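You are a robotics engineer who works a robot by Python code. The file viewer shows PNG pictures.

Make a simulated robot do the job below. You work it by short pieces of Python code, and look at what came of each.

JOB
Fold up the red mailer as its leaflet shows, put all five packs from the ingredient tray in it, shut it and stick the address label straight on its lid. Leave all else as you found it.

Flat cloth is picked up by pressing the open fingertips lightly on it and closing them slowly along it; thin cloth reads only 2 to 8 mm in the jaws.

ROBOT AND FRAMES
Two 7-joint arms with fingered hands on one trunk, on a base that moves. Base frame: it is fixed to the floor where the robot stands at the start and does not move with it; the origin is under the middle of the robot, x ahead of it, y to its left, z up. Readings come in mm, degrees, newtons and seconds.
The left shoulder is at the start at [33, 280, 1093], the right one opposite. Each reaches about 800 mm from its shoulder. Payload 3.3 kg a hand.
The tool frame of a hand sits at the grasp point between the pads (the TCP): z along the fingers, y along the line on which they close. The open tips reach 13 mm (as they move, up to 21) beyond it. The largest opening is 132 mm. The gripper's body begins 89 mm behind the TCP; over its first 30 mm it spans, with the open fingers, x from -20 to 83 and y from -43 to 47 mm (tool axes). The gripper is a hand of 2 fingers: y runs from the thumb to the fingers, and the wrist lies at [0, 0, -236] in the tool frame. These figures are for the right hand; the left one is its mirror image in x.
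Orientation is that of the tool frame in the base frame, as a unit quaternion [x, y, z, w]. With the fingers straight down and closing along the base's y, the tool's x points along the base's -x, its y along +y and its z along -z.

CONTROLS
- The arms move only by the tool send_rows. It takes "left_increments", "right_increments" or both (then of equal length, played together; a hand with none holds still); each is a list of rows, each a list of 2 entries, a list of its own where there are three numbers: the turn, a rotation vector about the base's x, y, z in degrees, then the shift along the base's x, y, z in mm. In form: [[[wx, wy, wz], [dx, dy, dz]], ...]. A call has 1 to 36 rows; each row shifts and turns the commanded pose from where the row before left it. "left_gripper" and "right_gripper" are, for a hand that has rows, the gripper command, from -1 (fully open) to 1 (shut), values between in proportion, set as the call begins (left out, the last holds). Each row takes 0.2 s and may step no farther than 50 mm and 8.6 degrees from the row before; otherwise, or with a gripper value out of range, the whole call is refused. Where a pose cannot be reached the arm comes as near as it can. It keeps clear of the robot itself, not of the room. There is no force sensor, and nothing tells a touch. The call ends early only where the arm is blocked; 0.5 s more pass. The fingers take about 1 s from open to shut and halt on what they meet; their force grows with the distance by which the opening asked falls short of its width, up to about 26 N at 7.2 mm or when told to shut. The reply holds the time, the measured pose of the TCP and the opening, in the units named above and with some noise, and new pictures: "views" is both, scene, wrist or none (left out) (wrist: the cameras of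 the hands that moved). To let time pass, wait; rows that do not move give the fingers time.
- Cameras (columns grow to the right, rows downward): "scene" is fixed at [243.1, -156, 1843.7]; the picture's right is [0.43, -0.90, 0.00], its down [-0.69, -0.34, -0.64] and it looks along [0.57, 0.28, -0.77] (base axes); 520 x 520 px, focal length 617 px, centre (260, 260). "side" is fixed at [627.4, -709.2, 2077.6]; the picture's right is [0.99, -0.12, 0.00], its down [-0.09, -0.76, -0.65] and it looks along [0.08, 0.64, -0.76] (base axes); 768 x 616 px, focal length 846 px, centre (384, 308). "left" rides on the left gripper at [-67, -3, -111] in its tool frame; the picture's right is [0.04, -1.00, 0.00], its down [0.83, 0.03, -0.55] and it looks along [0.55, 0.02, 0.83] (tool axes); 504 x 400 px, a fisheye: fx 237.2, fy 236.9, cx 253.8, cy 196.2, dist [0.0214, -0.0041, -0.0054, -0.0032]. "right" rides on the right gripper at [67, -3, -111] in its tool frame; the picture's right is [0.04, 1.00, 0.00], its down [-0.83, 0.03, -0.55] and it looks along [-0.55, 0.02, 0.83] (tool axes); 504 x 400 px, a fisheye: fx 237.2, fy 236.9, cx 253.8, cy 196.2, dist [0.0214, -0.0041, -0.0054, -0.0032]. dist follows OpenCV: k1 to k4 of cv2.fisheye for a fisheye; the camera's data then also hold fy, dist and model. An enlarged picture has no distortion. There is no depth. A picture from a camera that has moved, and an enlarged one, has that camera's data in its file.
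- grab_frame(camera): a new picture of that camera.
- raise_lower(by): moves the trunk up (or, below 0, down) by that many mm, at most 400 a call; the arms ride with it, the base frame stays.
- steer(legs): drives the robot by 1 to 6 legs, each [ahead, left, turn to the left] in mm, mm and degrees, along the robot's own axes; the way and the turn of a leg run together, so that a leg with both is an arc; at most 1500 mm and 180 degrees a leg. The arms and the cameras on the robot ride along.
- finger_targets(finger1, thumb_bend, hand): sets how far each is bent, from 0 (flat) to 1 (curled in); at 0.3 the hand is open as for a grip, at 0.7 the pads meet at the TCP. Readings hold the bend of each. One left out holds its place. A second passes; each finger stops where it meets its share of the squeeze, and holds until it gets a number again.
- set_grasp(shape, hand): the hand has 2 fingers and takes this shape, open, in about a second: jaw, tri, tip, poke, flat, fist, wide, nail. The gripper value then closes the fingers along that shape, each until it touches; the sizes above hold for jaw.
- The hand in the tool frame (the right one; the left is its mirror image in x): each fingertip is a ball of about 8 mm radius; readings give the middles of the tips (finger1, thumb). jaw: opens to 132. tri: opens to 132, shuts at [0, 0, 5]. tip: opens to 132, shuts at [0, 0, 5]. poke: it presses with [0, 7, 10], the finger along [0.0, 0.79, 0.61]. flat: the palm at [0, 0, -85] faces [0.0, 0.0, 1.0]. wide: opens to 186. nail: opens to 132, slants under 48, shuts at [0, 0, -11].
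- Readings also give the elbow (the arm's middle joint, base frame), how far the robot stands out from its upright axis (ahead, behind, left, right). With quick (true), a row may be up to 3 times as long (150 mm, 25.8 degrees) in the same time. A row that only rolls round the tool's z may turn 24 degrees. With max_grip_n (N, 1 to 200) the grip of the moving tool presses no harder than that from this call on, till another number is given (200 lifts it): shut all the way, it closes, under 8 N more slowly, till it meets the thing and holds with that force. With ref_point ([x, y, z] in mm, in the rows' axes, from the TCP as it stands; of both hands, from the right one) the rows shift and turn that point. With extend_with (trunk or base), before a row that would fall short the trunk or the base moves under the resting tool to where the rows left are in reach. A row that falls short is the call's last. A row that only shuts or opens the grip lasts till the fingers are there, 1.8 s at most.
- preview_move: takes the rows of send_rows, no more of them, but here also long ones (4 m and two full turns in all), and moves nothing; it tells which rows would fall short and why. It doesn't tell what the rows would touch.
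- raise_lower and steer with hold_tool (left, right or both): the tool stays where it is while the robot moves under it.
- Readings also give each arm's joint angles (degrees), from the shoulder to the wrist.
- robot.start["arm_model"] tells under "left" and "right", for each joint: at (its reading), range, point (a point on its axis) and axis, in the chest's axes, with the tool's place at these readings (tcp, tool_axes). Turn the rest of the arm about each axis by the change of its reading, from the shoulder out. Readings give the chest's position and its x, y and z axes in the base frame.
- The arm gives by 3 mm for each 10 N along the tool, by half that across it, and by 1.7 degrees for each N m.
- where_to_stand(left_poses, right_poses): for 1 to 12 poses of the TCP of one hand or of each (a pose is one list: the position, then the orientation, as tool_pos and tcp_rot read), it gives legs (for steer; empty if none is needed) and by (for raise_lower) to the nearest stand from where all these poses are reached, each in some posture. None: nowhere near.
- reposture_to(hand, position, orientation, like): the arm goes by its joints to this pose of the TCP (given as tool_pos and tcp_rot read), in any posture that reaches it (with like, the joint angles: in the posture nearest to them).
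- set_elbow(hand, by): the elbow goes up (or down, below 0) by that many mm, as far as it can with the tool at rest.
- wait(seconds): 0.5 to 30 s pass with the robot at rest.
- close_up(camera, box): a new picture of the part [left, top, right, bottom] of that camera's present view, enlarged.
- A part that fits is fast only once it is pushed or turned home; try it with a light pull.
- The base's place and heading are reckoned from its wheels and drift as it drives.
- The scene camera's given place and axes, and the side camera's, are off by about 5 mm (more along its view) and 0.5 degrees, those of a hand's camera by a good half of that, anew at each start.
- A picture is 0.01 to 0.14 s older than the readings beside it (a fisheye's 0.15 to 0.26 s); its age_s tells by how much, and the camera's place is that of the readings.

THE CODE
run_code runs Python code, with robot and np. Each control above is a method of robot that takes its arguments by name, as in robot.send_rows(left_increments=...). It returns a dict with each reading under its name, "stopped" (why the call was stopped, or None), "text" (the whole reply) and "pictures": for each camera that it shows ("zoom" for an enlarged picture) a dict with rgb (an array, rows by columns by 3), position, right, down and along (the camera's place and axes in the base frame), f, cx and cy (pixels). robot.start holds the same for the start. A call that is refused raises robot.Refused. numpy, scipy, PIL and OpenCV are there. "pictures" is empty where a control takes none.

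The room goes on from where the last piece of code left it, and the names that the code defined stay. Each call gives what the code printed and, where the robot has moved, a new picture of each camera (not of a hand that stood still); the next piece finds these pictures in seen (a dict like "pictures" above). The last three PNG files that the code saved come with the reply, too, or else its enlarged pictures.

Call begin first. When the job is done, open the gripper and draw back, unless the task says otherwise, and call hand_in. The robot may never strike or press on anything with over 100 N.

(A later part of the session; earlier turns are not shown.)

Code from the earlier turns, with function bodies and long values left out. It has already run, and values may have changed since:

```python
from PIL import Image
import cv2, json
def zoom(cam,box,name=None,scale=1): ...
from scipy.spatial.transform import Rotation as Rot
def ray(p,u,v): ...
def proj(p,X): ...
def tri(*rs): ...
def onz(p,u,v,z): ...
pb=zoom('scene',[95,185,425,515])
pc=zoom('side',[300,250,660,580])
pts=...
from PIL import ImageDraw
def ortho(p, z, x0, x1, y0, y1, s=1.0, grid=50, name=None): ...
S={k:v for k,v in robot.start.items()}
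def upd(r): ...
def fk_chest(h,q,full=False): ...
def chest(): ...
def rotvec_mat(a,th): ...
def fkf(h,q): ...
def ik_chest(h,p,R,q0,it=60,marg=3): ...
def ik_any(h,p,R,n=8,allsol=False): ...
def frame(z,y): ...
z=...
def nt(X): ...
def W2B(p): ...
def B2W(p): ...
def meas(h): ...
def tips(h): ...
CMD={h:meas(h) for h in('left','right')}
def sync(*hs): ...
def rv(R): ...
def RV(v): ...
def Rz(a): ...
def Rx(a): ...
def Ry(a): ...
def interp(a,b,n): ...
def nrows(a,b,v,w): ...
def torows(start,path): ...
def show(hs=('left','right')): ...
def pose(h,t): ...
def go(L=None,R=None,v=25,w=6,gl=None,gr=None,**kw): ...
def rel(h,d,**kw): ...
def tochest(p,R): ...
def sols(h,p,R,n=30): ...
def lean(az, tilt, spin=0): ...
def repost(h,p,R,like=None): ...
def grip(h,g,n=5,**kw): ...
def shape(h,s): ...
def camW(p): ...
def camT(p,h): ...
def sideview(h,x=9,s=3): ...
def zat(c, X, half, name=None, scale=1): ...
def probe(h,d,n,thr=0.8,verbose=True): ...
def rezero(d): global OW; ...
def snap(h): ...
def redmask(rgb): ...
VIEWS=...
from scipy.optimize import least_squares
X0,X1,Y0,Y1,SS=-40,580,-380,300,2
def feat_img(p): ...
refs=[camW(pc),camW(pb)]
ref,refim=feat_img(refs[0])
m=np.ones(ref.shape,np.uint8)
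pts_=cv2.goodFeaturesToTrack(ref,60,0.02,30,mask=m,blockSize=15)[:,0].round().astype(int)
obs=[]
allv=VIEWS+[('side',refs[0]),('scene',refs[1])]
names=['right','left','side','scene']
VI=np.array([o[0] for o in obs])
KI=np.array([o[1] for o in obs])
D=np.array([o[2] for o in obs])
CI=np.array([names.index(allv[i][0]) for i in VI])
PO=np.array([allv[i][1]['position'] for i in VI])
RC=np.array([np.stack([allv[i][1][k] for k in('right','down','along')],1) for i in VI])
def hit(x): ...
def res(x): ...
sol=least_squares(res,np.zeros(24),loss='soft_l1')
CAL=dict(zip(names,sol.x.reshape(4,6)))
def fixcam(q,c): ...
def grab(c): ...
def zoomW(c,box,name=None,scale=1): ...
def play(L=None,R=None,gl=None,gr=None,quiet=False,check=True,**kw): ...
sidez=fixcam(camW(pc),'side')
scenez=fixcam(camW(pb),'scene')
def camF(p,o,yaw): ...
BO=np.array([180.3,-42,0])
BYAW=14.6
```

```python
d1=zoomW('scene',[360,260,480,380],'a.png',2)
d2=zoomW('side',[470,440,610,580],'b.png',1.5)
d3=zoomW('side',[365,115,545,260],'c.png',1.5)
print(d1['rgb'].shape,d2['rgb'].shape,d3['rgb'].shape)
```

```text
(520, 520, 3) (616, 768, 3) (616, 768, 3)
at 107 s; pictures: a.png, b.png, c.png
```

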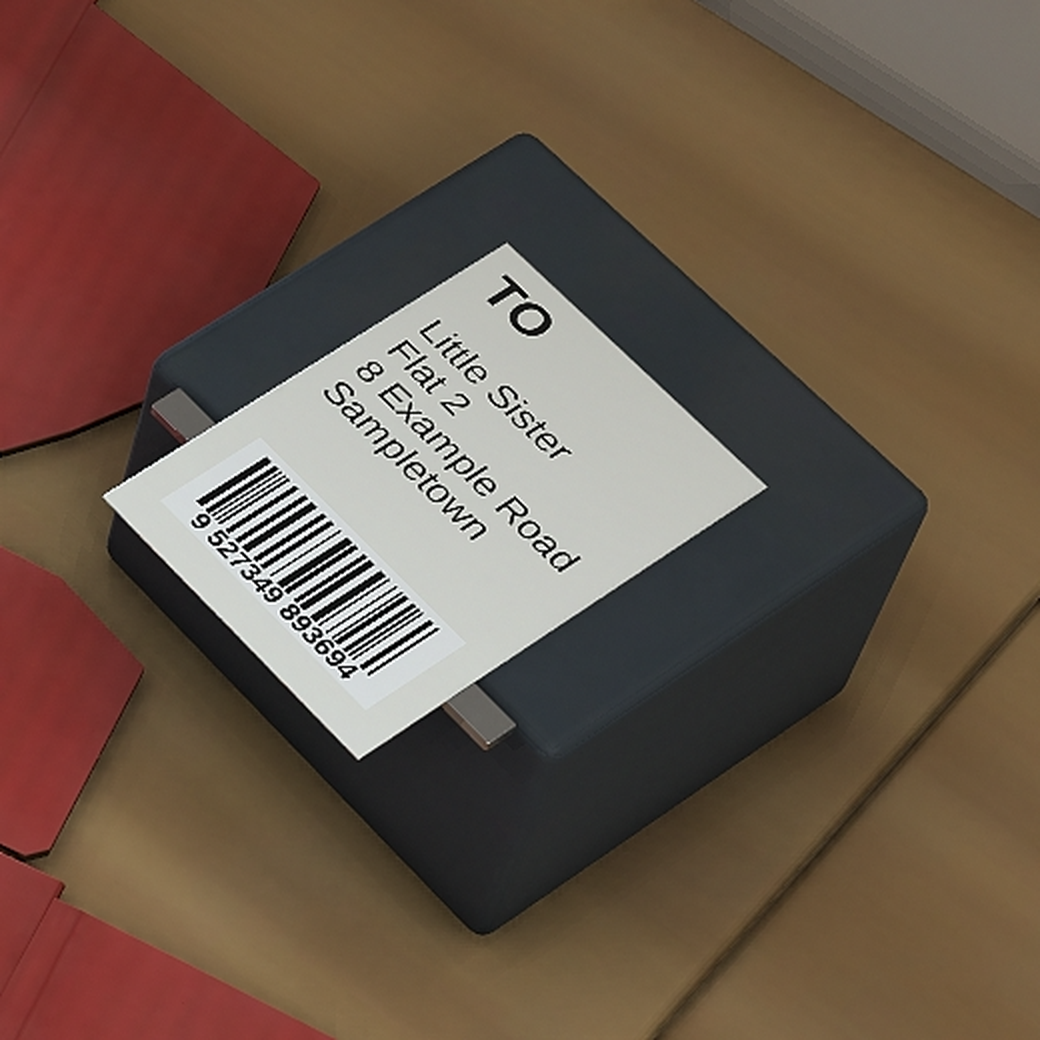

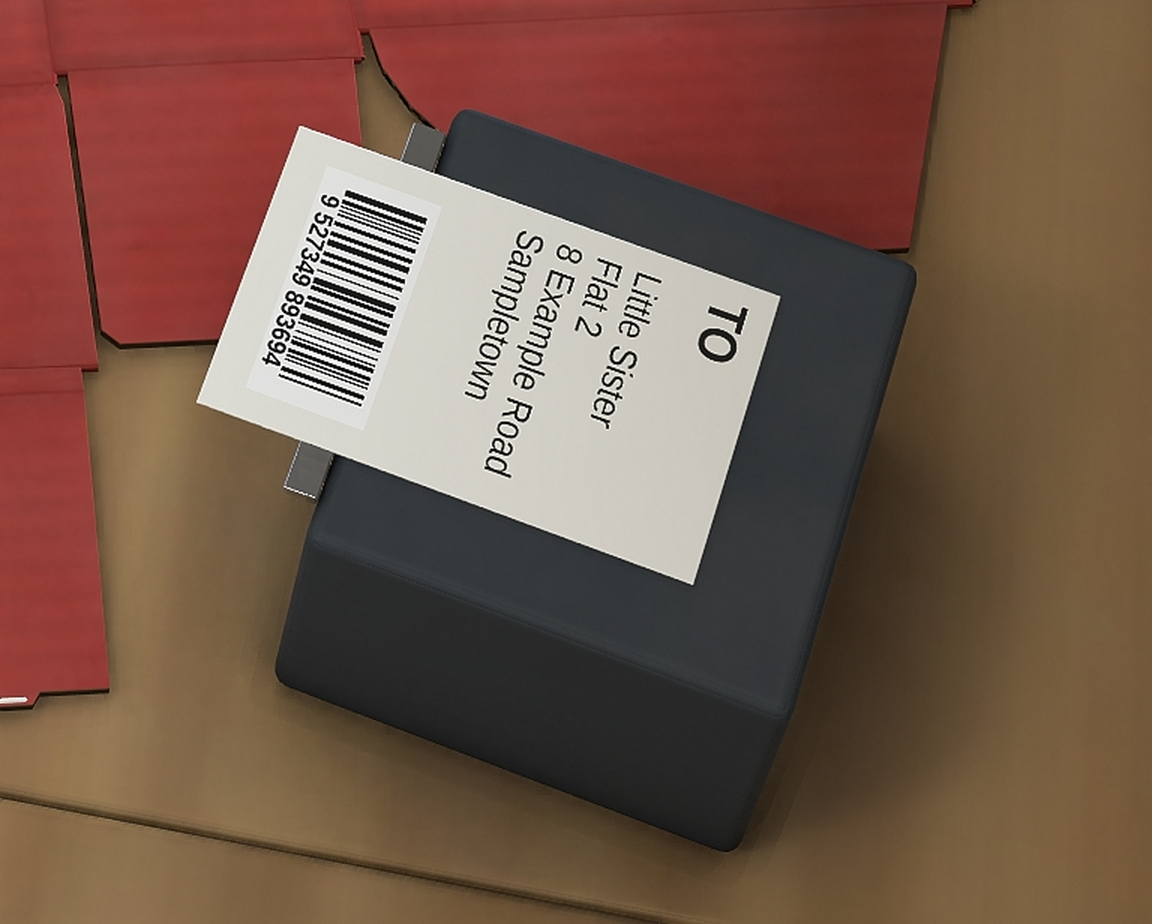

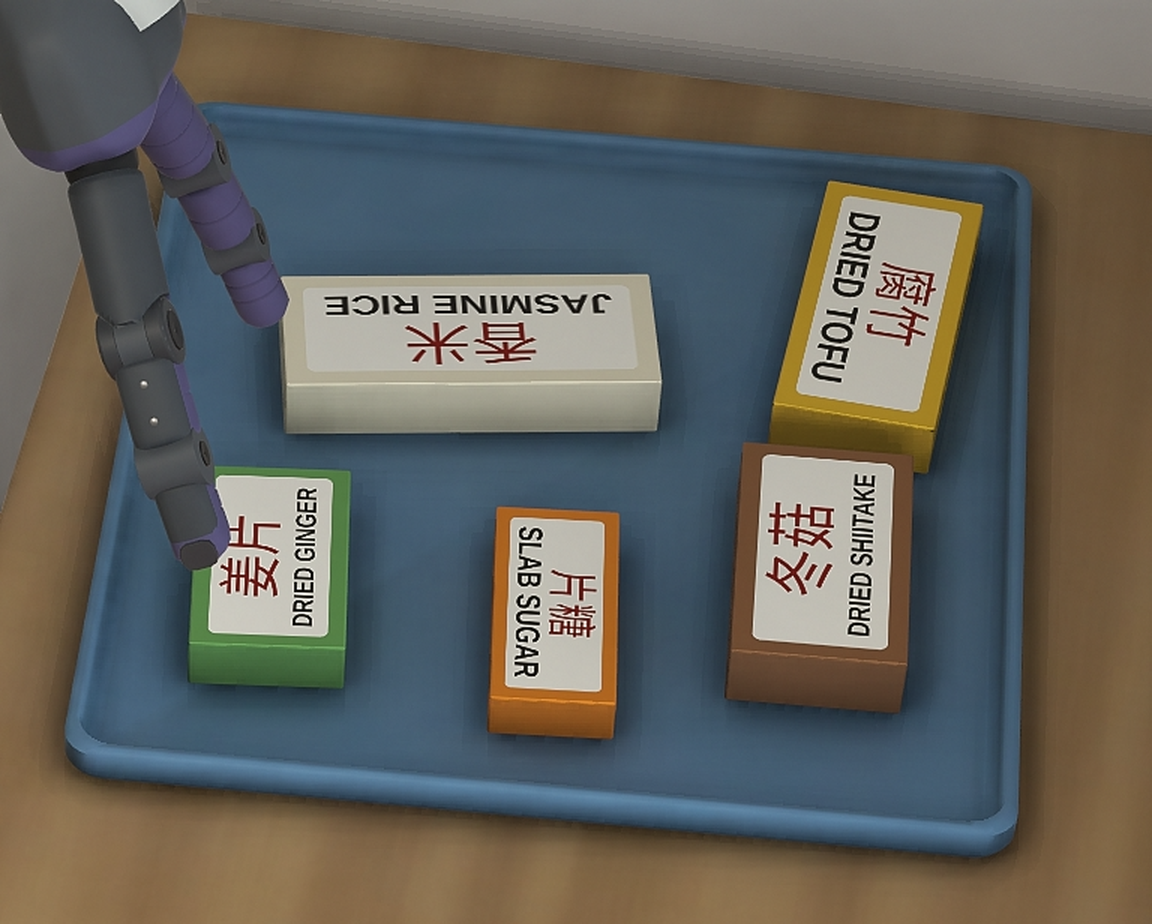

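```python
LAB=[]
for a,b in [((103,496),(299,126)),((358,759),(197,403)),((768,487),(694,584)),((507,243),(780,296))]:
    X,e=tri(ray(d1,a[0]/2,a[1]/2),ray(d2,b[0]/1.5,b[1]/1.5)); LAB.append(X); print('label',X,round(e,1))
LAB=np.array(LAB); print([np.linalg.norm(LAB[i]-LAB[(i+1)%4]) for i in range(4)])
for a,b in [((157,358),(460,110)),((522,133),(917,265)),((928,502),(790,720)),((550,755),(312,542)),((490,748),(285,488))]:
    X,e=tri(ray(d1,a[0]/2,a[1]/2),ray(d2,b[0]/1.5,b[1]/1.5)); print('disp',X,round(e,1))
print(onz(d1,108/2,552/2,0),onz(d1,483/2,936/2,0))
for u,v in [(68,760),(1015,850),(1030,175),(200,103)]: print('tray',onz(d3,u/1.5,v/1.5,12))
```

```text
label [ 346.5 -184.8   75.6] 0.0
label [ 332.5 -259.2   75. ] 0.1
label [ 444.4 -280.8   75.2] 0.3
label [ 458.5 -206.3   75.2] 0.1
[np.float64(75.69801213814858), np.float64(113.96813837220431), np.float64(75.82781474584918), np.float64(113.97446972399729)]
disp [ 383.  -171.4   73.7] 0.5
disp [ 489.1 -189.8   70.7] 0.4
disp [ 467.6 -305.7   70.6] 0.1
disp [ 361.9 -285.4   71.6] 0.3
disp [ 354.1 -275.7   73.7] 0.5
[ 383.6 -171.2    0. ] [ 362.4 -286.1    0. ]
tray [ 47.7 313.5  12. ]
tray [343.2 334.4  12. ]
tray [316.3 662.8  12. ]
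tray [ 25.1 643.2  12. ]
at 107 s; pictures: none, as the robot has not moved
```

```python
BOX=dict(o=np.array([180.1,-41,0]),yaw=14.6)
def bw(p): return BOX['o']+np.array(p,float)@Rz(BOX['yaw']).T
def wb(p): return (np.array(p,float)-BOX['o'])@Rz(BOX['yaw'])
def ontop(h,xy,zs,R,tp=None):
    tp=np.array(S[h+'_fingertips'] if tp is None else tp); t=tp@R.T; k=t[:,2].argmin()
    return (np.array([xy[0],xy[1],zs+8.2])-t[k],R)
def elbow(h,by):
    r=upd(robot.set_elbow(hand=h,by=by)); print(h,'elbow',B2W(S[h+'_elbow']).round(),np.round(S[h+'_joint angles']))
RL=Rz(14.6)@lean(-50,30,0);RR=Rz(14.6)@lean(45,30,180)
go(L=(bw([0,80,60]),RL),R=(bw([0,-80,60]),RR),gl=1,gr=1)
elbow('left',-60);elbow('right',-60)
grip('left',1,quiet=True);grip('right',1,quiet=True)
go(L=ontop('left',bw([0,80,0]),8,RL),R=ontop('right',bw([0,-80,0]),8,RR))
go(L=ontop('left',bw([0,80,0]),2,RL),R=ontop('right',bw([0,-80,0]),2,RR),v=2)
for i in range(2):
    go(L=CMD['left'][0]-[0,0,1],R=CMD['right'][0]-[0,0,1])
```

```text
left p [158.8  38.2  59.6] err [-1.1  1.8 -0.4] rot [0.2 0.2 0.1] w 69.3 tips [156.2  66.5  41.8 170.9 -19.7  79. ] q [  92    9 -118  100  -44  -26  -81]
right p [ 201.7 -121.4   59.2] err [ 1.5 -3.  -0.8] rot [ 0.2  0.  -0. ] w 70.1 tips [ 213.8 -148.4   41.7  184.3  -65.6   76.4] q [  93   28 -122   91  -30    0 -131]
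left elbow [ 25. 329. 367.] [ 79.  14. -98.  98. -57. -33. -92.]
right elbow [   2. -404.  371.] [  78.   32.  -95.   89.  -48.   -7. -143.]
left p [157.4  35.4  22.1] err [-1.1  1.1  0.3] rot [0.3 0.2 0.1] w 0.0 tips [158.8  37.6  16.5 159.7  28.3  20.8] q [  75   14 -101   94  -51  -35  -97]
right p [ 198.1 -118.7   23.7] err [ 0.9 -2.1  1.7] rot [ 0.2  0.  -0. ] w 0.0 tips [ 201.1 -120.5   17.9  197.3 -111.8   22.8] q [  74   31  -97   85  -43   -8 -146]
left p [156.7  36.   16.8] err [-1.8  1.7  1. ] rot [0.2 0.2 0.1] w 0.0 tips [158.1  38.2  11.2 158.9  28.9  15.5] q [  74   14 -101   93  -50  -35  -98]
right p [ 199.8 -118.6   15.8] err [ 2.5 -2.  -0.2] rot [ 0.2  0.1 -0.2] w 0.0 tips [ 202.8 -120.4   10.   199.  -111.7   14.9] q [  73   30  -97   84  -42   -8 -147]
left p [156.5  34.9  15.9] err [-2.1  0.6  1.1] rot [0.2 0.2 0.2] w 0.0 tips [157.8  37.   10.3 158.7  27.7  14.6] q [  74   13 -101   93  -49  -36  -98]
right p [ 198.6 -116.9   16.5] err [ 1.3 -0.4  1.5] rot [ 0.2  0.1 -0.2] w 0.0 tips [ 201.6 -118.8   10.7  197.8 -110.    15.6] q [  73   30  -97   84  -42   -8 -147]
left p [156.1  34.8  16. ] err [-2.5  0.5  2.2] rot [ 0.1  0.3 -0.1] w 0.0 tips [157.5  36.9  10.4 158.3  27.6  14.7] q [  74   13 -101   93  -49  -36  -98]
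right p [ 199.  -116.8   16.2] err [ 1.7 -0.2  2.2] rot [ 0.2  0.1 -0.2] w 0.0 tips [ 202.  -118.6   10.4  198.2 -109.9   15.3] q [  73   30  -97   84  -42   -8 -147]
at 119 s; pictures: scene, right, left, side
```

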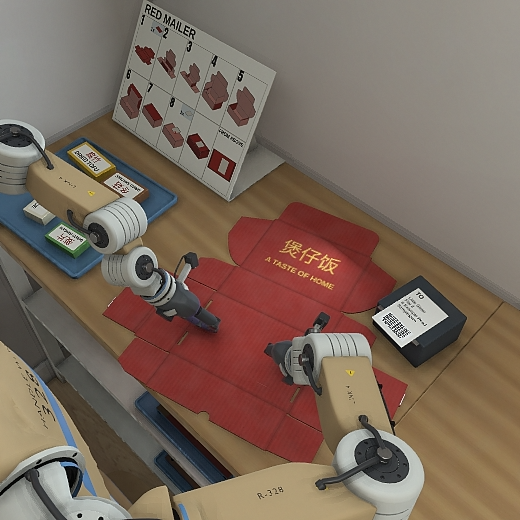

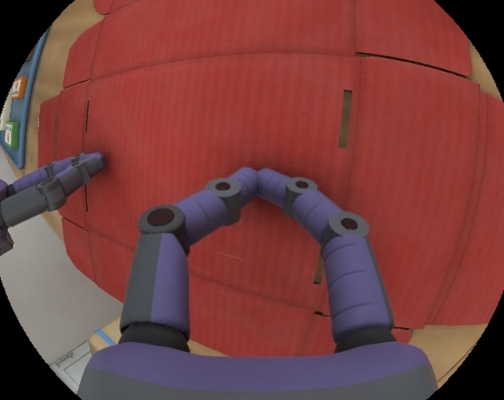

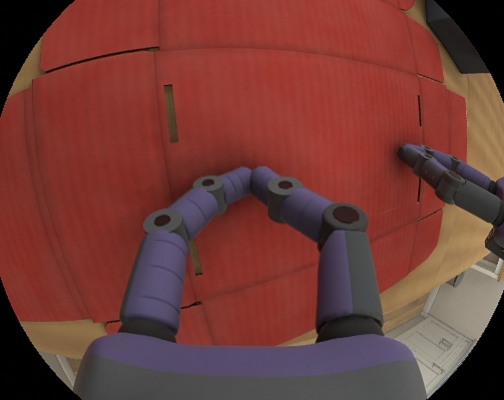

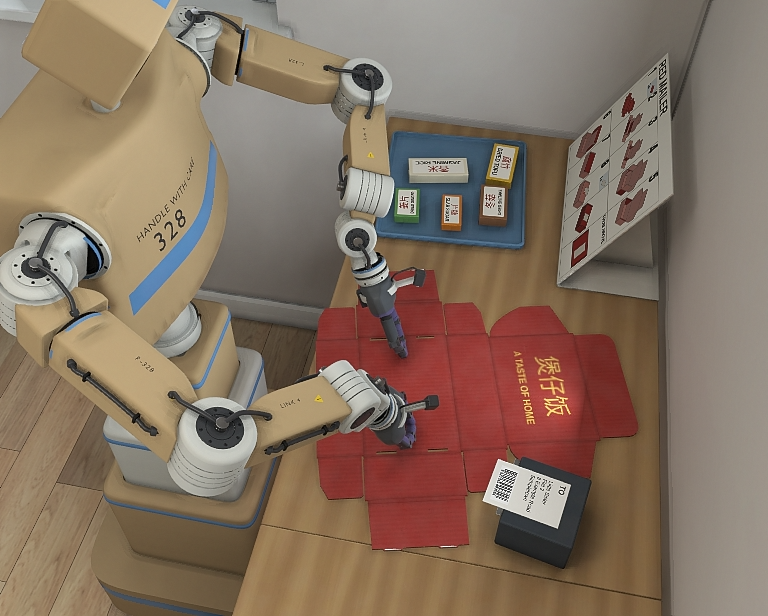

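```python
def drag(o,yaw,hs=('left','right'),v=12,w=3):
    o=np.array([o[0],o[1],0.]); n=int(max(1,np.ceil(np.linalg.norm(o-BOX['o'])/v),np.ceil(abs(yaw-BOX['yaw'])/w)))
    P_={}
    for h in hs:
        P_[h]=[]
        for k in range(1,n+1):
            Rk=Rz((yaw-BOX['yaw'])*k/n); ok=BOX['o']+(o-BOX['o'])*k/n
            P_[h].append((ok+Rk@(CMD[h][0]-BOX['o']),Rk@CMD[h][1]))
    play(P_.get('left'),P_.get('right')); BOX['o']=o;BOX['yaw']=yaw
drag([130,-15],12)
drag([88,0],2)
```

```text
left p [110.6  61.9  16.1] err [-1.2  0.7  2.3] rot [0.2 0.  0.3] w 0.0 tips [112.1  64.   10.5 112.5  54.7  14.8] q [  73   20 -103  107  -50  -41  -96]
right p [145.1 -92.3  15.9] err [ 1.4 -1.   1.9] rot [ 0.  -0.3  0.3] w 0.0 tips [148.1 -94.3  10.1 144.6 -85.4  14.9] q [  71   31  -97   98  -43  -21 -138]
left p [81.2 80.5 15.1] err [-2.2  2.2  1.3] rot [-0.1  0.2  0.3] w 0.0 tips [82.8 81.5  9.6 81.8 73.  13.8] q [  73   28 -106  114  -43  -38 -110]
right p [ 89.4 -76.9  14.9] err [1.2 0.6 0.9] rot [ 0.1 -0.4  0.2] w 0.0 tips [ 92.  -79.4   9.1  90.1 -70.   14. ] q [  67   30  -97  113  -48  -40 -118]
at 121 s; pictures: scene, right, left, side
```

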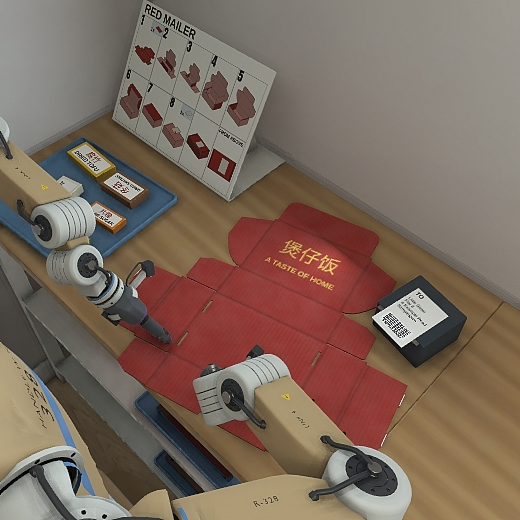

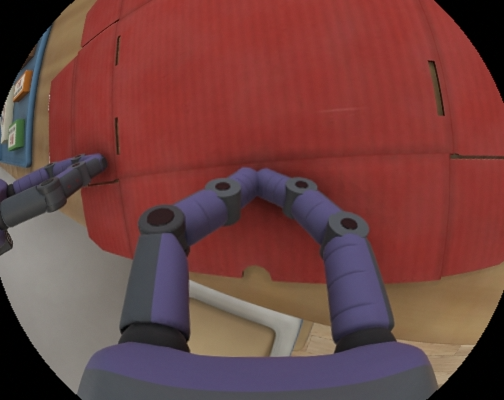

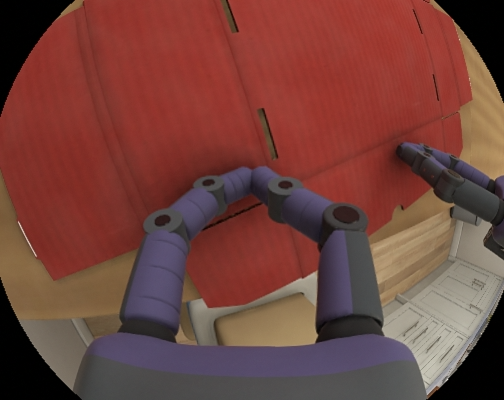

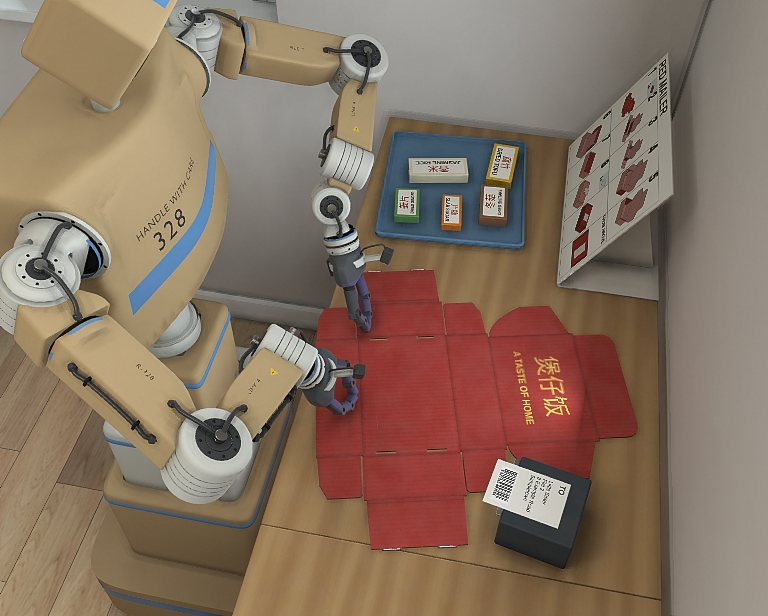

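```python
BOX=dict(o=np.array([180.1,-41,0]),yaw=14.6)
go(L=CMD['left'][0]+[0,0,40],R=CMD['right'][0]+[0,0,40],quiet=True)
go(L=([100,250,120],lean(-30,30,0)),gr=-0.8,quiet=True)
RR=Rz(14.6)@lean(0,35,180)
go(R=(bw([0,-20,50]),RR)); grip('right',-0.8,quiet=True)
go(R=ontop('right',bw([0,-20,0]),8,RR,tp=[[0,0,5]]))
go(R=ontop('right',bw([0,-20,0]),2,RR,tp=[[0,0,5]]),v=2)
for i in range(3): rel('right',[0,0,-1])
rel('right',[-15,5,0],v=5)
```

```text
right p [186.9 -60.8  49.5] err [ 1.7 -0.4 -0.5] rot [-0.2  0.2  0.6] w 118.8 tips [ 207.6 -124.2   45.1  170.9    6.    46.5] q [  78   12 -100   96  -61  -46 -120]
right p [183.4 -62.4  19.1] err [ 1.  -1.3 -1.2] rot [-0.1  0.   0.2] w 118.8 tips [ 203.7 -125.9   14.7  167.9    4.5   16.1] q [  75   12 -104   93  -54  -48 -125]
right p [184.1 -62.7  14.1] err [ 1.8 -1.7 -0.2] rot [-0.1 -0.1  0.2] w 118.8 tips [ 203.8 -127.4    9.8  168.6    4.1   11.1] q [  74   12 -105   92  -52  -48 -126]
right p [184.3 -62.4  14. ] err [ 2.  -1.3  0.7] rot [ 0.  -0.3  0.3] w 118.8 tips [ 204.7 -127.8   10.1  168.7    4.5   11.1] q [  74   12 -105   92  -52  -48 -126]
right p [184.4 -62.2  13.9] err [ 2.  -1.2  1.6] rot [ 0.1 -0.3  0.4] w 118.6 tips [ 204.8 -127.7    9.8  169.7    4.8    9.9] q [  74   12 -105   92  -52  -48 -126]
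right p [184.2 -62.4  14.2] err [ 1.9 -1.3  2.9] rot [ 0.1 -0.2  0.4] w 119.5 tips [ 204.7 -127.8   10.1  169.5    4.7   10.2] q [  74   12 -105   92  -51  -48 -127]
right p [170.8 -56.2  14.5] err [ 3.5 -0.1  3.2] rot [ 0.2 -0.5 -0.1] w 118.5 tips [ 190.8 -122.3   10.7  156.3   10.4   11.2] q [  73   11 -104   95  -54  -50 -123]
at 132 s; pictures: scene, right, left, side
```

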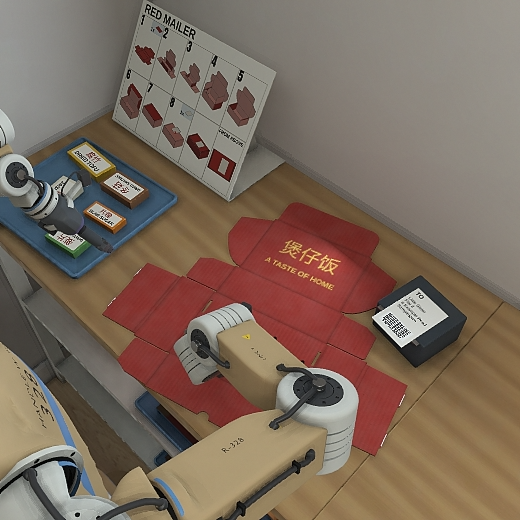

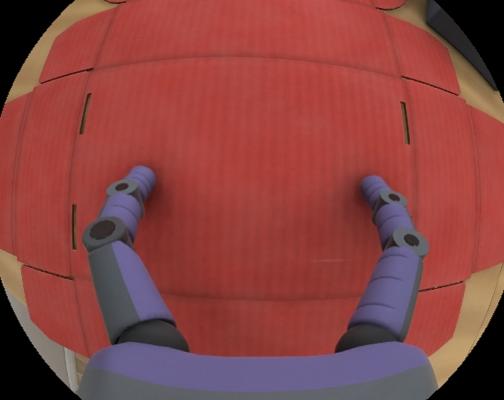

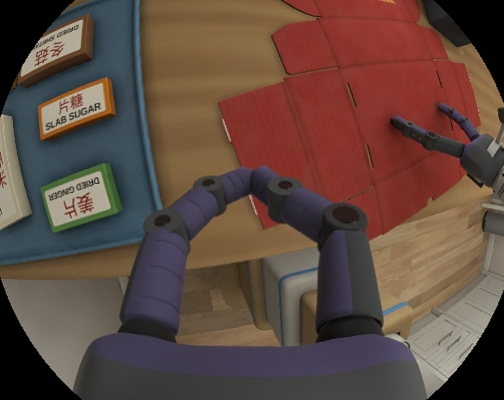

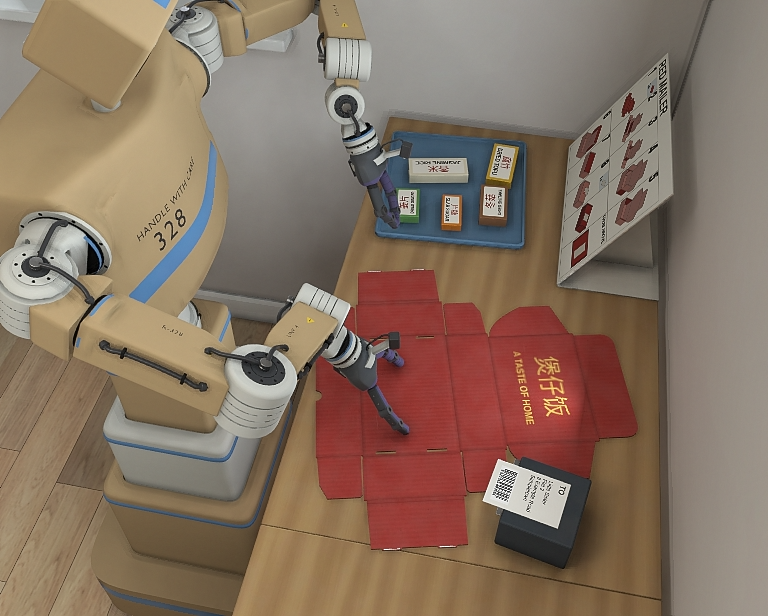

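```python
# panels: name:(parent, hinge point, hinge axis (positive = folds up/in), outline) in flat blank coordinates
def mir(pl,sx,sy): return [(x*sx,y*sy) for x,y in pl]
ear=[(83,121),(83,193),(87,197),(138,197),(151,172),(154,121)]
PAN={'floor':(None,None,None,[(-80,-123.5),(80,-123.5),(80,123.5),(-80,123.5)]),
'F':('floor',(-80,0),(0,1),[(-80,-121),(-157,-121),(-157,121),(-80,121)]),
'B':('floor',(80,0),(0,-1),[(80,-121),(156,-121),(156,121),(80,121)]),
'lid':('B',(156,0),(0,-1),[(156,-113),(310,-113),(310,113),(156,113)]),
'tuck':('lid',(310,0),(0,-1),[(310,-109),(365,-109),(377,-104),(382,-92),(382,92),(377,104),(365,109),(310,109)])}
for s,nm in((1,'L'),(-1,'R')):
    PAN['eF'+nm]=('F',(0,121*s),(s,0),mir(ear,-1,s)); PAN['eB'+nm]=('B',(0,121*s),(s,0),mir(ear,1,s))
    PAN['s'+nm]=('floor',(0,123.5*s),(s,0),mir([(-81,123.5),(-81,202),(81,202),(81,123.5)],1,s))
    PAN['p'+nm]=('s'+nm,(0,202*s),(s,0),mir([(-77,202),(-77,208),(77,208),(77,202)],1,s))
    PAN['i'+nm]=('p'+nm,(0,208*s),(s,0),mir([(-77,208),(-74,284),(-58,284),(-56,287),(-29,287),(-27,284),(27,284),(29,287),(56,287),(58,284),(74,284),(77,208)],1,s))
    PAN['f'+nm]=('lid',(0,113*s),(s,0),mir([(158,113),(162,127),(175,148),(195,166),(223,182),(280,182),(304,113)],1,s))
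ANG={k:0. for k in PAN if k!='floor'}
def ptf(k,ang=None):
    ang=ang or ANG
    par,hp,ax,_=PAN[k]
    if par is None: return Rz(BOX['yaw']),BOX['o']+[0,0,1.1]
    R,t=ptf(par,ang); hp=np.array([*hp,0.]); Ri=rotvec_mat(np.array([*ax,0.]),np.radians(ang[k]))
    return R@Ri,t+R@(hp-Ri@hp)
def ppt(k,xy,off=0,ang=None):
    R,t=ptf(k,ang); return R@np.array([xy[0],xy[1],off],float)+t
def overlay(p,name=None,scale=1,keys=None,ang=None):
    im=Image.fromarray(p['rgb']); im=im.resize((int(im.width*scale),int(im.height*scale)),Image.LANCZOS); d=ImageDraw.Draw(im,'RGBA')
    for k in keys or PAN:
        o=PAN[k][3]; P3=np.array([ppt(k,q,0,ang) for q in o+[o[0]]])
        P3=np.concatenate([np.linspace(P3[i],P3[i+1],8) for i in range(len(o))])
        d.line([tuple(q) for q in proj(p,P3)*scale],fill=(0,255,255,150),width=1)
    if name: im.save(name)
    return im
overlay(zoomW('side',[300,250,660,580]),'a.png',1.5)
```

```text
at 132 s; pictures: a.png
```

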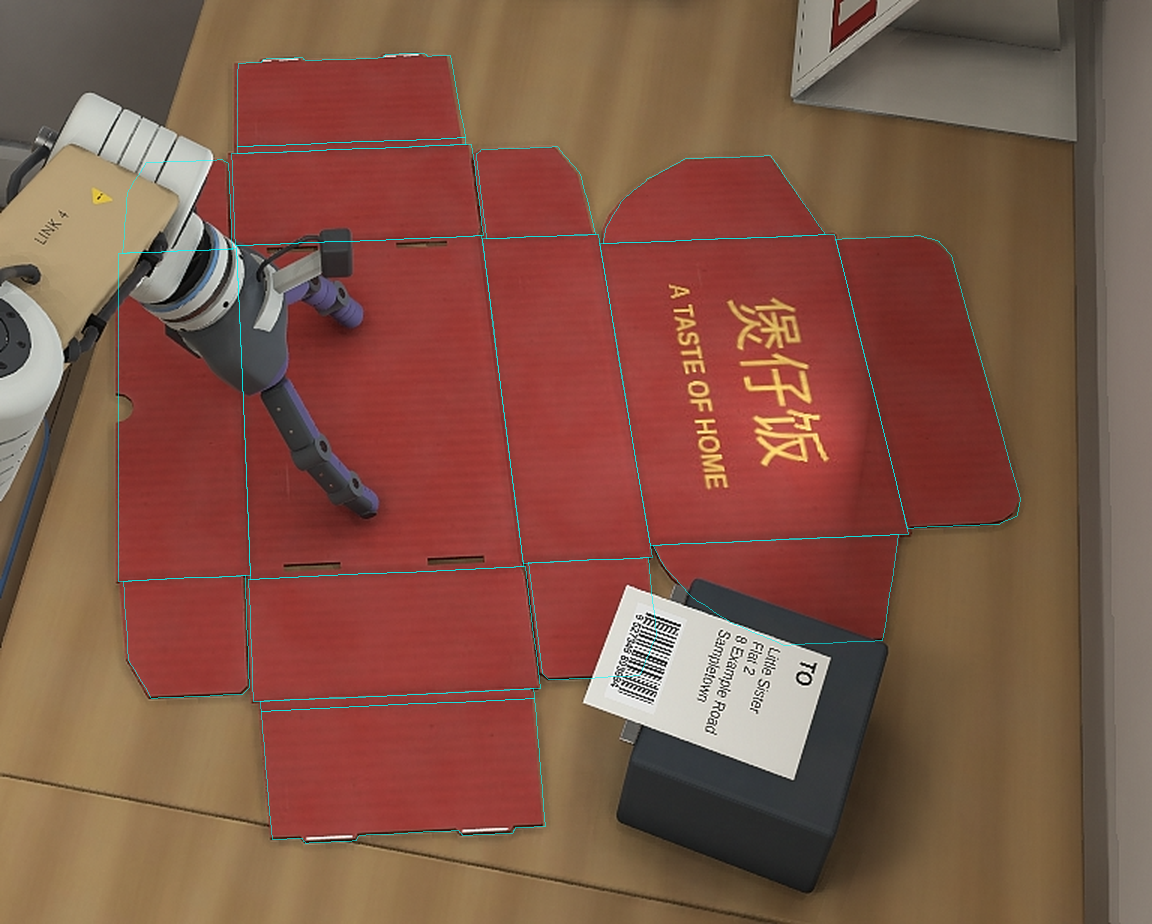

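```python
BOX['o']=np.array([179.3,-41,0])
rel('right',[0,0,50],quiet=True)
go(R=([60,-170,80],lean(0,0,104.6)))
shape('right','nail'); grip('right',0.35,n=8,quiet=True); print(S['right_fingertips'],S['right_bend'])
def fing(h,**k):
    r=upd(robot.finger_targets(hand=h,**k)); upd(robot.wait(seconds=0.8)); print(k,S[h+'_fingertips'],S[h+'_bend'])
ims=[]
for b in(0,0.15,1.0):
    fing('right',thumb_bend=b); ims.append(sideview('right',5))
fing('right',thumb_bend=0.0,finger1=0.85); ims.append(sideview('right',5))
Image.fromarray(np.vstack([np.hstack(ims[i:i+2]) for i in(0,2)])).save('a.png')
```

```text
right p [  59.8 -172.1   79.2] err [-0.2 -2.1 -0.8] rot [ 0.1 -0.2  0.4] w 117.5 tips [  -4.6 -190.3   73.8  125.3 -154.4   74.6] q [  98   21 -111  112  -70   -1  -16]
[[0.1, 30.0, -12.0], [0.0, -30.2, -11.9]] [0.61, 0.43]
{'thumb_bend': 0} [[0.1, 30.0, -12.0], [-0.2, -92.5, -5.3]] [0.61, 0.32]
{'thumb_bend': 0.15} [[0.1, 30.0, -12.0], [0.3, -91.7, -4.2]] [0.61, 0.3]
{'thumb_bend': 1.0} [[0.1, 30.2, -11.1], [-0.4, 28.8, -36.1]] [0.61, 1.0]
{'thumb_bend': 0.0, 'finger1': 0.85} [[-0.2, -14.1, -16.4], [0.6, -75.7, -0.4]] [0.85, 0.34]
at 149 s; pictures: scene, right, side, a.png
```

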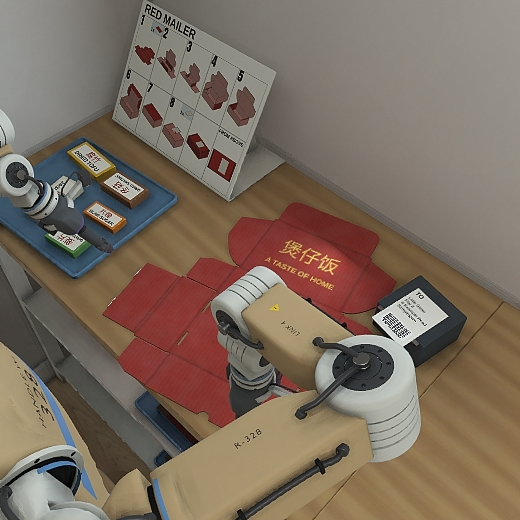

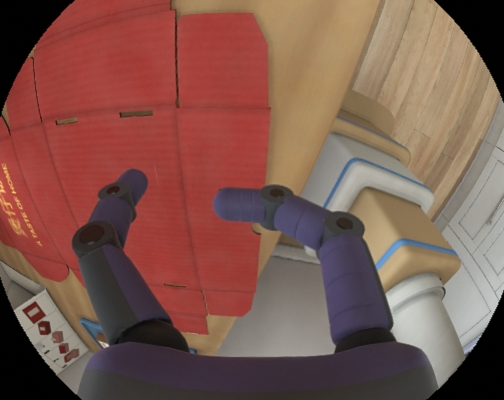

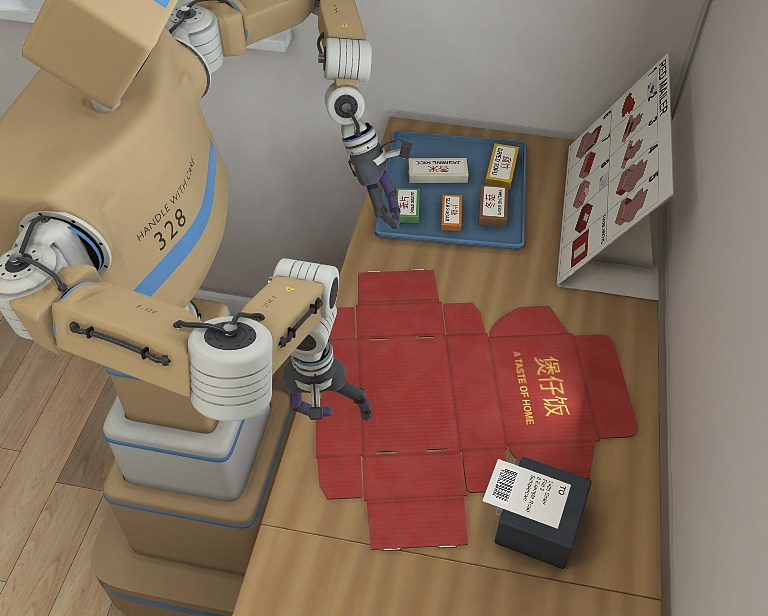

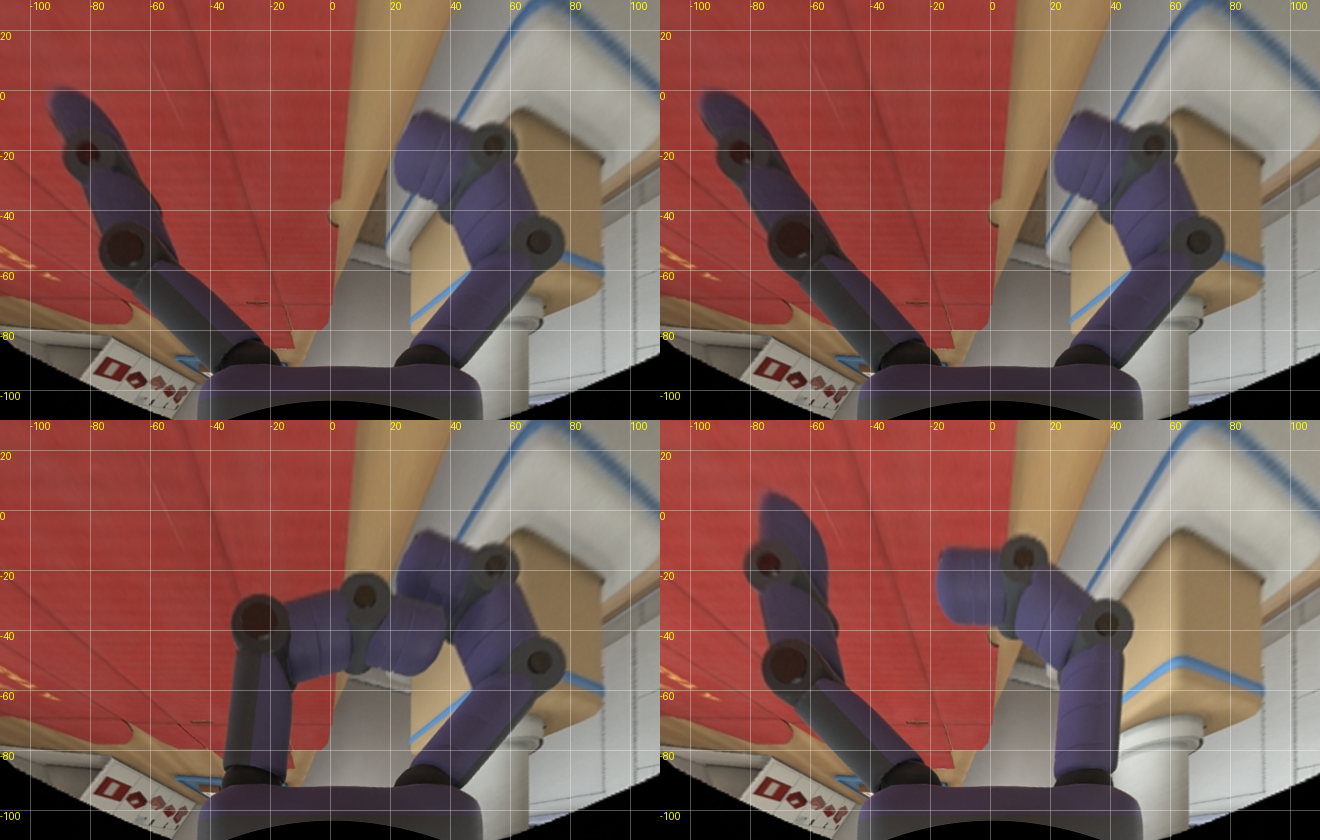

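```python
shape('right','nail'); grip('right',0.35,n=8,quiet=True)
cs=grab('side')['position']; print(cs)
p=np.array([200,-200,200.]); xd=cs-p; xd/=np.linalg.norm(xd); zd=np.array([1,0,0.]); zd-=xd*(zd@xd); zd/=np.linalg.norm(zd)
Rv=np.stack([xd,np.cross(zd,xd),zd],1)
go(R=[100,-200,160],quiet=True)
go(R=(p,Rv)); upd(robot.wait(seconds=0.5))
z=zat('side',p+Rv@[0,0,-15],40)
def planeview(z,h,yr=(-70,70),zr=(-45,10),s=8,x=0):
    P_,R_=meas(h); ys=np.arange(*yr,1/s);zs=np.arange(zr[0],zr[1],1/s)
    Z,Y=np.meshgrid(zs,ys,indexing='ij')
    uv=proj(z,P_+np.stack([np.full(Y.size,x),Y.ravel(),Z.ravel()],1)@R_.T).reshape(*Y.shape,2).astype(np.float32)
    im=Image.fromarray(cv2.remap(z['rgb'],uv[...,0]-.5,uv[...,1]-.5,cv2.INTER_CUBIC)); d=ImageDraw.Draw(im,'RGBA')
    for y in range(-100,101,10): d.line([((y-yr[0])*s,0),((y-yr[0])*s,1000)],fill=(255,255,255,60)); d.text(((y-yr[0])*s,0),str(y),fill='yellow')
    for q in range(-100,21,10): d.line([(0,(q-zr[0])*s),(2000,(q-zr[0])*s)],fill=(255,255,255,60)); d.text((0,(q-zr[0])*s),str(q),fill='yellow')
    return im
planeview(z,'right').save('a.png'); Image.fromarray(z['rgb']).save('b.png'); print(S['right_fingertips'])
```

```text
[ 308.2 -862.7 1215. ]
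right hand would fall short: row 12, 13, 14, 15, 16 (row 12: joint 3 at its end (1 is at the shoulder); short by 7.0 mm and 6.0 degrees; another posture of the arm reaches the last pose; with extend_with the robot looks for a place from which the rows are in reach)
right fingertips at the last pose, as now bent (base frame): [[726.0, -58.0, 1046.0], [741.0, -10.0, 1079.0]]
Traceback (most recent call last):
  File "code32", line 7, in <module>
    go(R=(p,Rv)); upd(robot.wait(seconds=0.5))
    ~~^^^^^^^^^^
  File "code13", line 50, in go
    return play(interp(CMD['left'],T['left'],n) if 'left' in T else None,interp(CMD['right'],T['right'],n) if 'right' in T else None,gl,gr,**kw)
  File "code23", line 22, in play
    if 'every row is in reach' not in pv: print(pv); raise RuntimeError('out of reach (not moved)')
                                                     ^^^^^^^^^^^^^^^^^^^^^^^^^^^^^^^^^^^^^^^^^^^^^^
RuntimeError: out of reach (not moved)
at 154 s; pictures: scene, right, side
```

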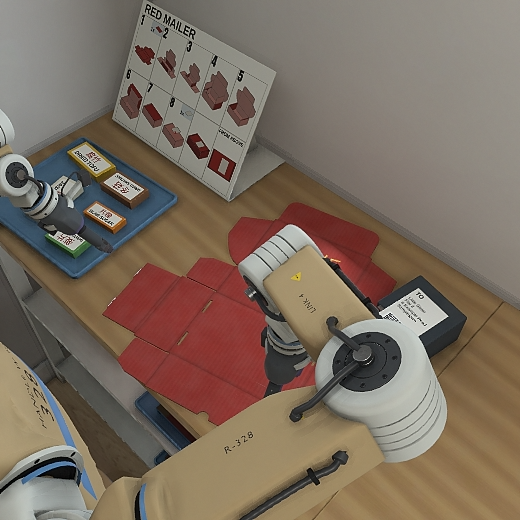

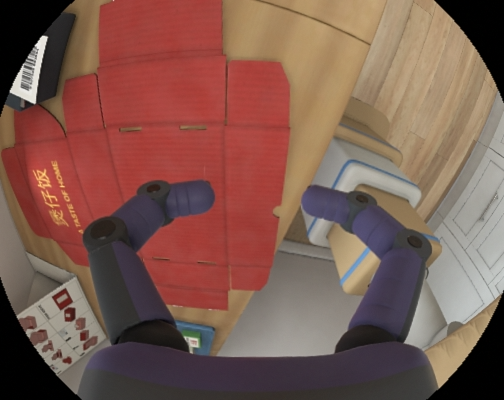

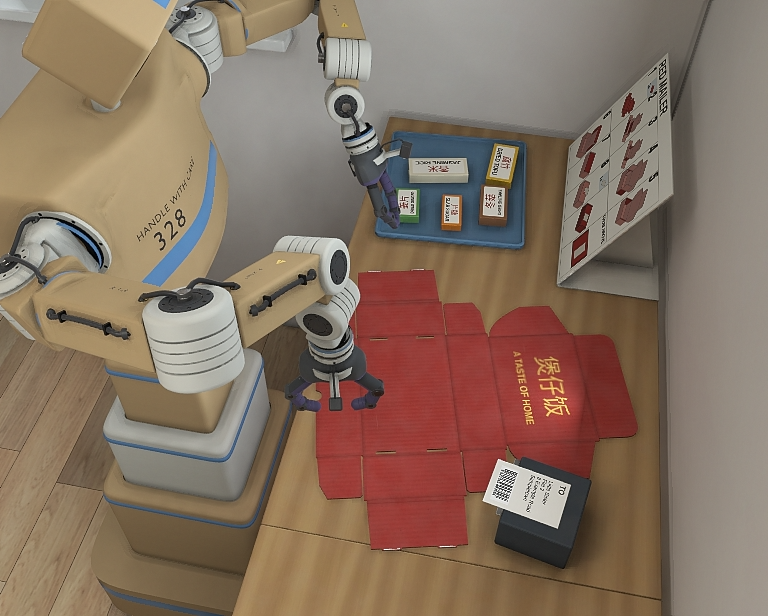

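```python
p=np.array([260,-200,240.])
repost('right',p,Rv); upd(robot.wait(seconds=0.5))
z=zat('side',p+Rv@[0,0,-15],45)
def planeview(z,h,yr=(-70,70),zr=(-45,10),s=8,x=0):
    P_,R_=meas(h); ys=np.arange(*yr,1/s);zs=np.arange(zr[0],zr[1],1/s)
    Z,Y=np.meshgrid(zs,ys,indexing='ij')
    uv=proj(z,P_+np.stack([np.full(Y.size,x),Y.ravel(),Z.ravel()],1)@R_.T).reshape(*Y.shape,2).astype(np.float32)
    im=Image.fromarray(cv2.remap(z['rgb'],uv[...,0]-.5,uv[...,1]-.5,cv2.INTER_CUBIC)); d=ImageDraw.Draw(im,'RGBA')
    for y in range(-100,101,10): d.line([((y-yr[0])*s,0),((y-yr[0])*s,1000)],fill=(255,255,255,60)); d.text(((y-yr[0])*s,0),str(y),fill='yellow')
    for q in range(-100,21,10): d.line([(0,(q-zr[0])*s),(2000,(q-zr[0])*s)],fill=(255,255,255,60)); d.text((0,(q-zr[0])*s),str(q),fill='yellow')
    return im
planeview(z,'right').save('a.png'); Image.fromarray(z['rgb']).save('b.png'); print(S['right_fingertips'])
```

```text
like [ 20.  25. -50. 118.  49. -41. 129.] 26.278501255281498
right p [ 261.2 -200.1  239.4] err [ 1.2 -0.1 -0.6] rot [ 0.2 -0.1  0.2] w 41.6 tips [ 250.6 -225.4  223.8  250.6 -175.6  256.3] q [ 51  35 -96 116  78 -50 142]
[[-0.1, 29.6, -10.7], [-0.3, -29.8, -10.5]]
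at 158 s; pictures: scene, right, side, a.png, b.png
```

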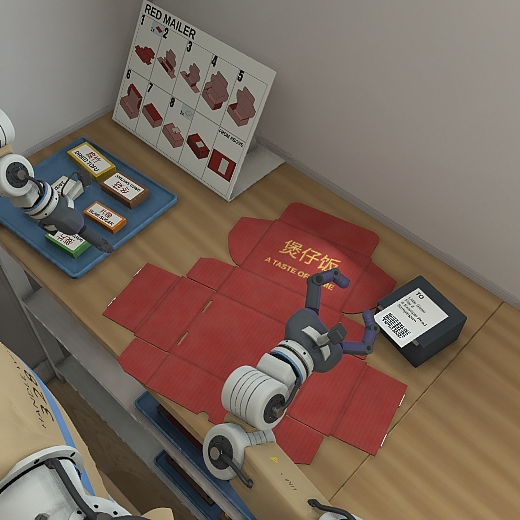

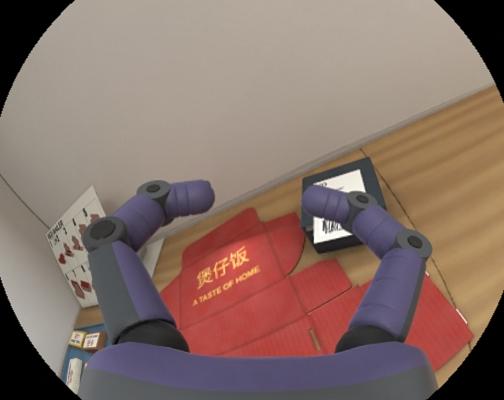

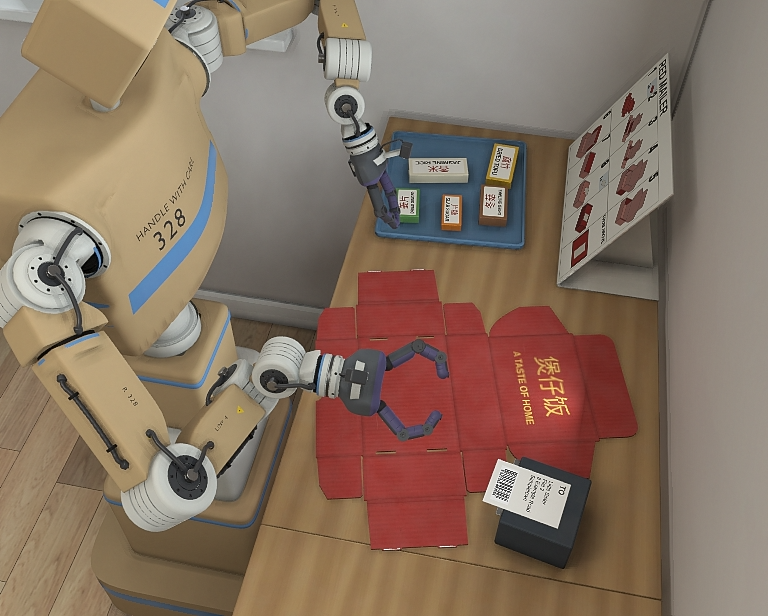

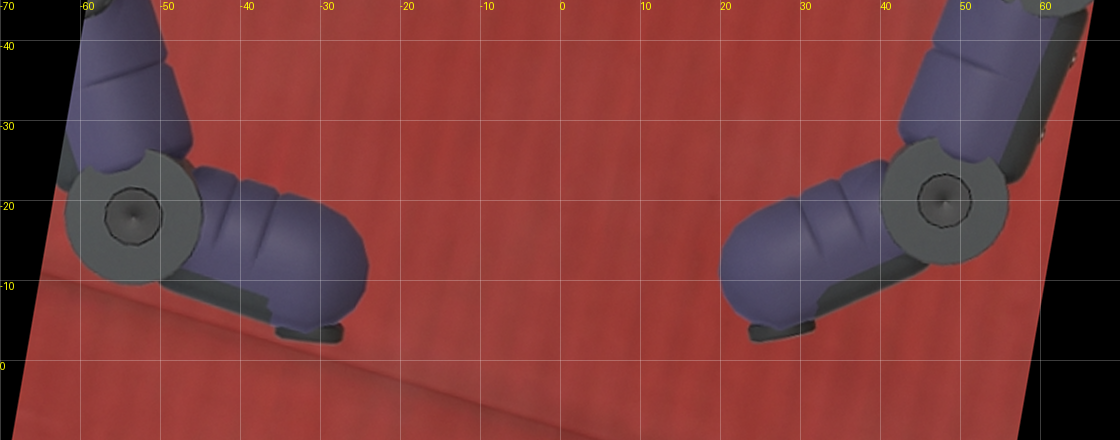

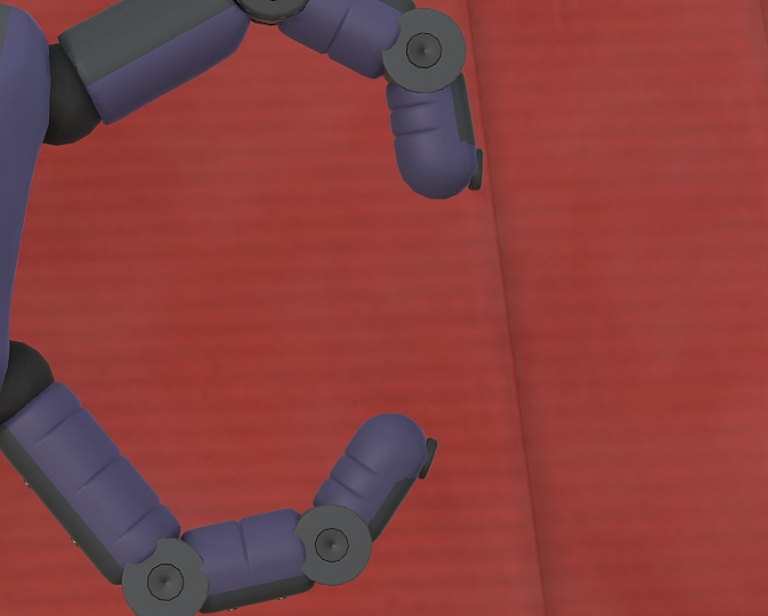

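```python
Rn=lean(0,0,104.6)
repost('right',bw([-135,-70,150]),Rn,like=[85,25,-95,110,-70,-5,-25])
fing('right',thumb_bend=1.0)
RL=Rz(14.6)@lean(-70,40,-30)
go(L=(bw([10,70,60]),RL),quiet=True); elbow('left',-40)
go(L=ontop('left',bw([10,70,0]),8,RL),quiet=True)
go(L=ontop('left',bw([10,70,0]),0,RL),v=2)
go(R=bw([-140,-70,6]))
probe('right',[0,0,-1.5],9,thr=1.5)
zat('left',bw([-157,-70,5]),45,'a.png',2)
```

```text
right p [  65.6 -142.8  151.2] err [-0.7  0.   1.2] rot [ 0.  -0.2 -0.1] w 41.6 tips [  36.9 -150.1  161.8   94.4 -135.   161.8] q [ 114   15 -115  112  -65   14   -9]
{'thumb_bend': 1.0} [[-0.1, 29.6, -10.7], [-0.1, 29.8, -37.0]] [0.61, 1.0]
left elbow [ -3. 383. 322.] [  66.   26.  -87.   97.  -41.  -26. -144.]
left p [166.7  29.   16. ] err [-1.8  0.4  2.2] rot [ 0.   0.2 -0.1] w 0.0 tips [169.9  28.5  11.5 165.4  21.5  15.2] q [  61   24  -90   91  -32  -25 -152]
right p [  62.5 -143.8    6. ] err [1.  0.2 0. ] rot [ 0.  -0.2 -0.1] w 10.5 tips [  33.8 -151.1   16.6   34.6 -151.    42.9] q [  93   10 -126  100  -55   -4  -16]
[  61.5 -144.     4.5] [  61.7 -143.9    5.7] -1.2 [  33.  -151.3   16.3   34.1 -150.9   42.6]
[  61.5 -144.     3. ] [  60.7 -143.4    2.6] 0.4 [  32.  -150.7   13.2   33.1 -150.3   39.5]
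[  61.5 -144.     1.5] [  62.8 -143.5    3.3] -1.8 [  34.  -150.6   14.    35.5 -151.1   40.6]
at 173 s; pictures: scene, right, left, side, a.png
```

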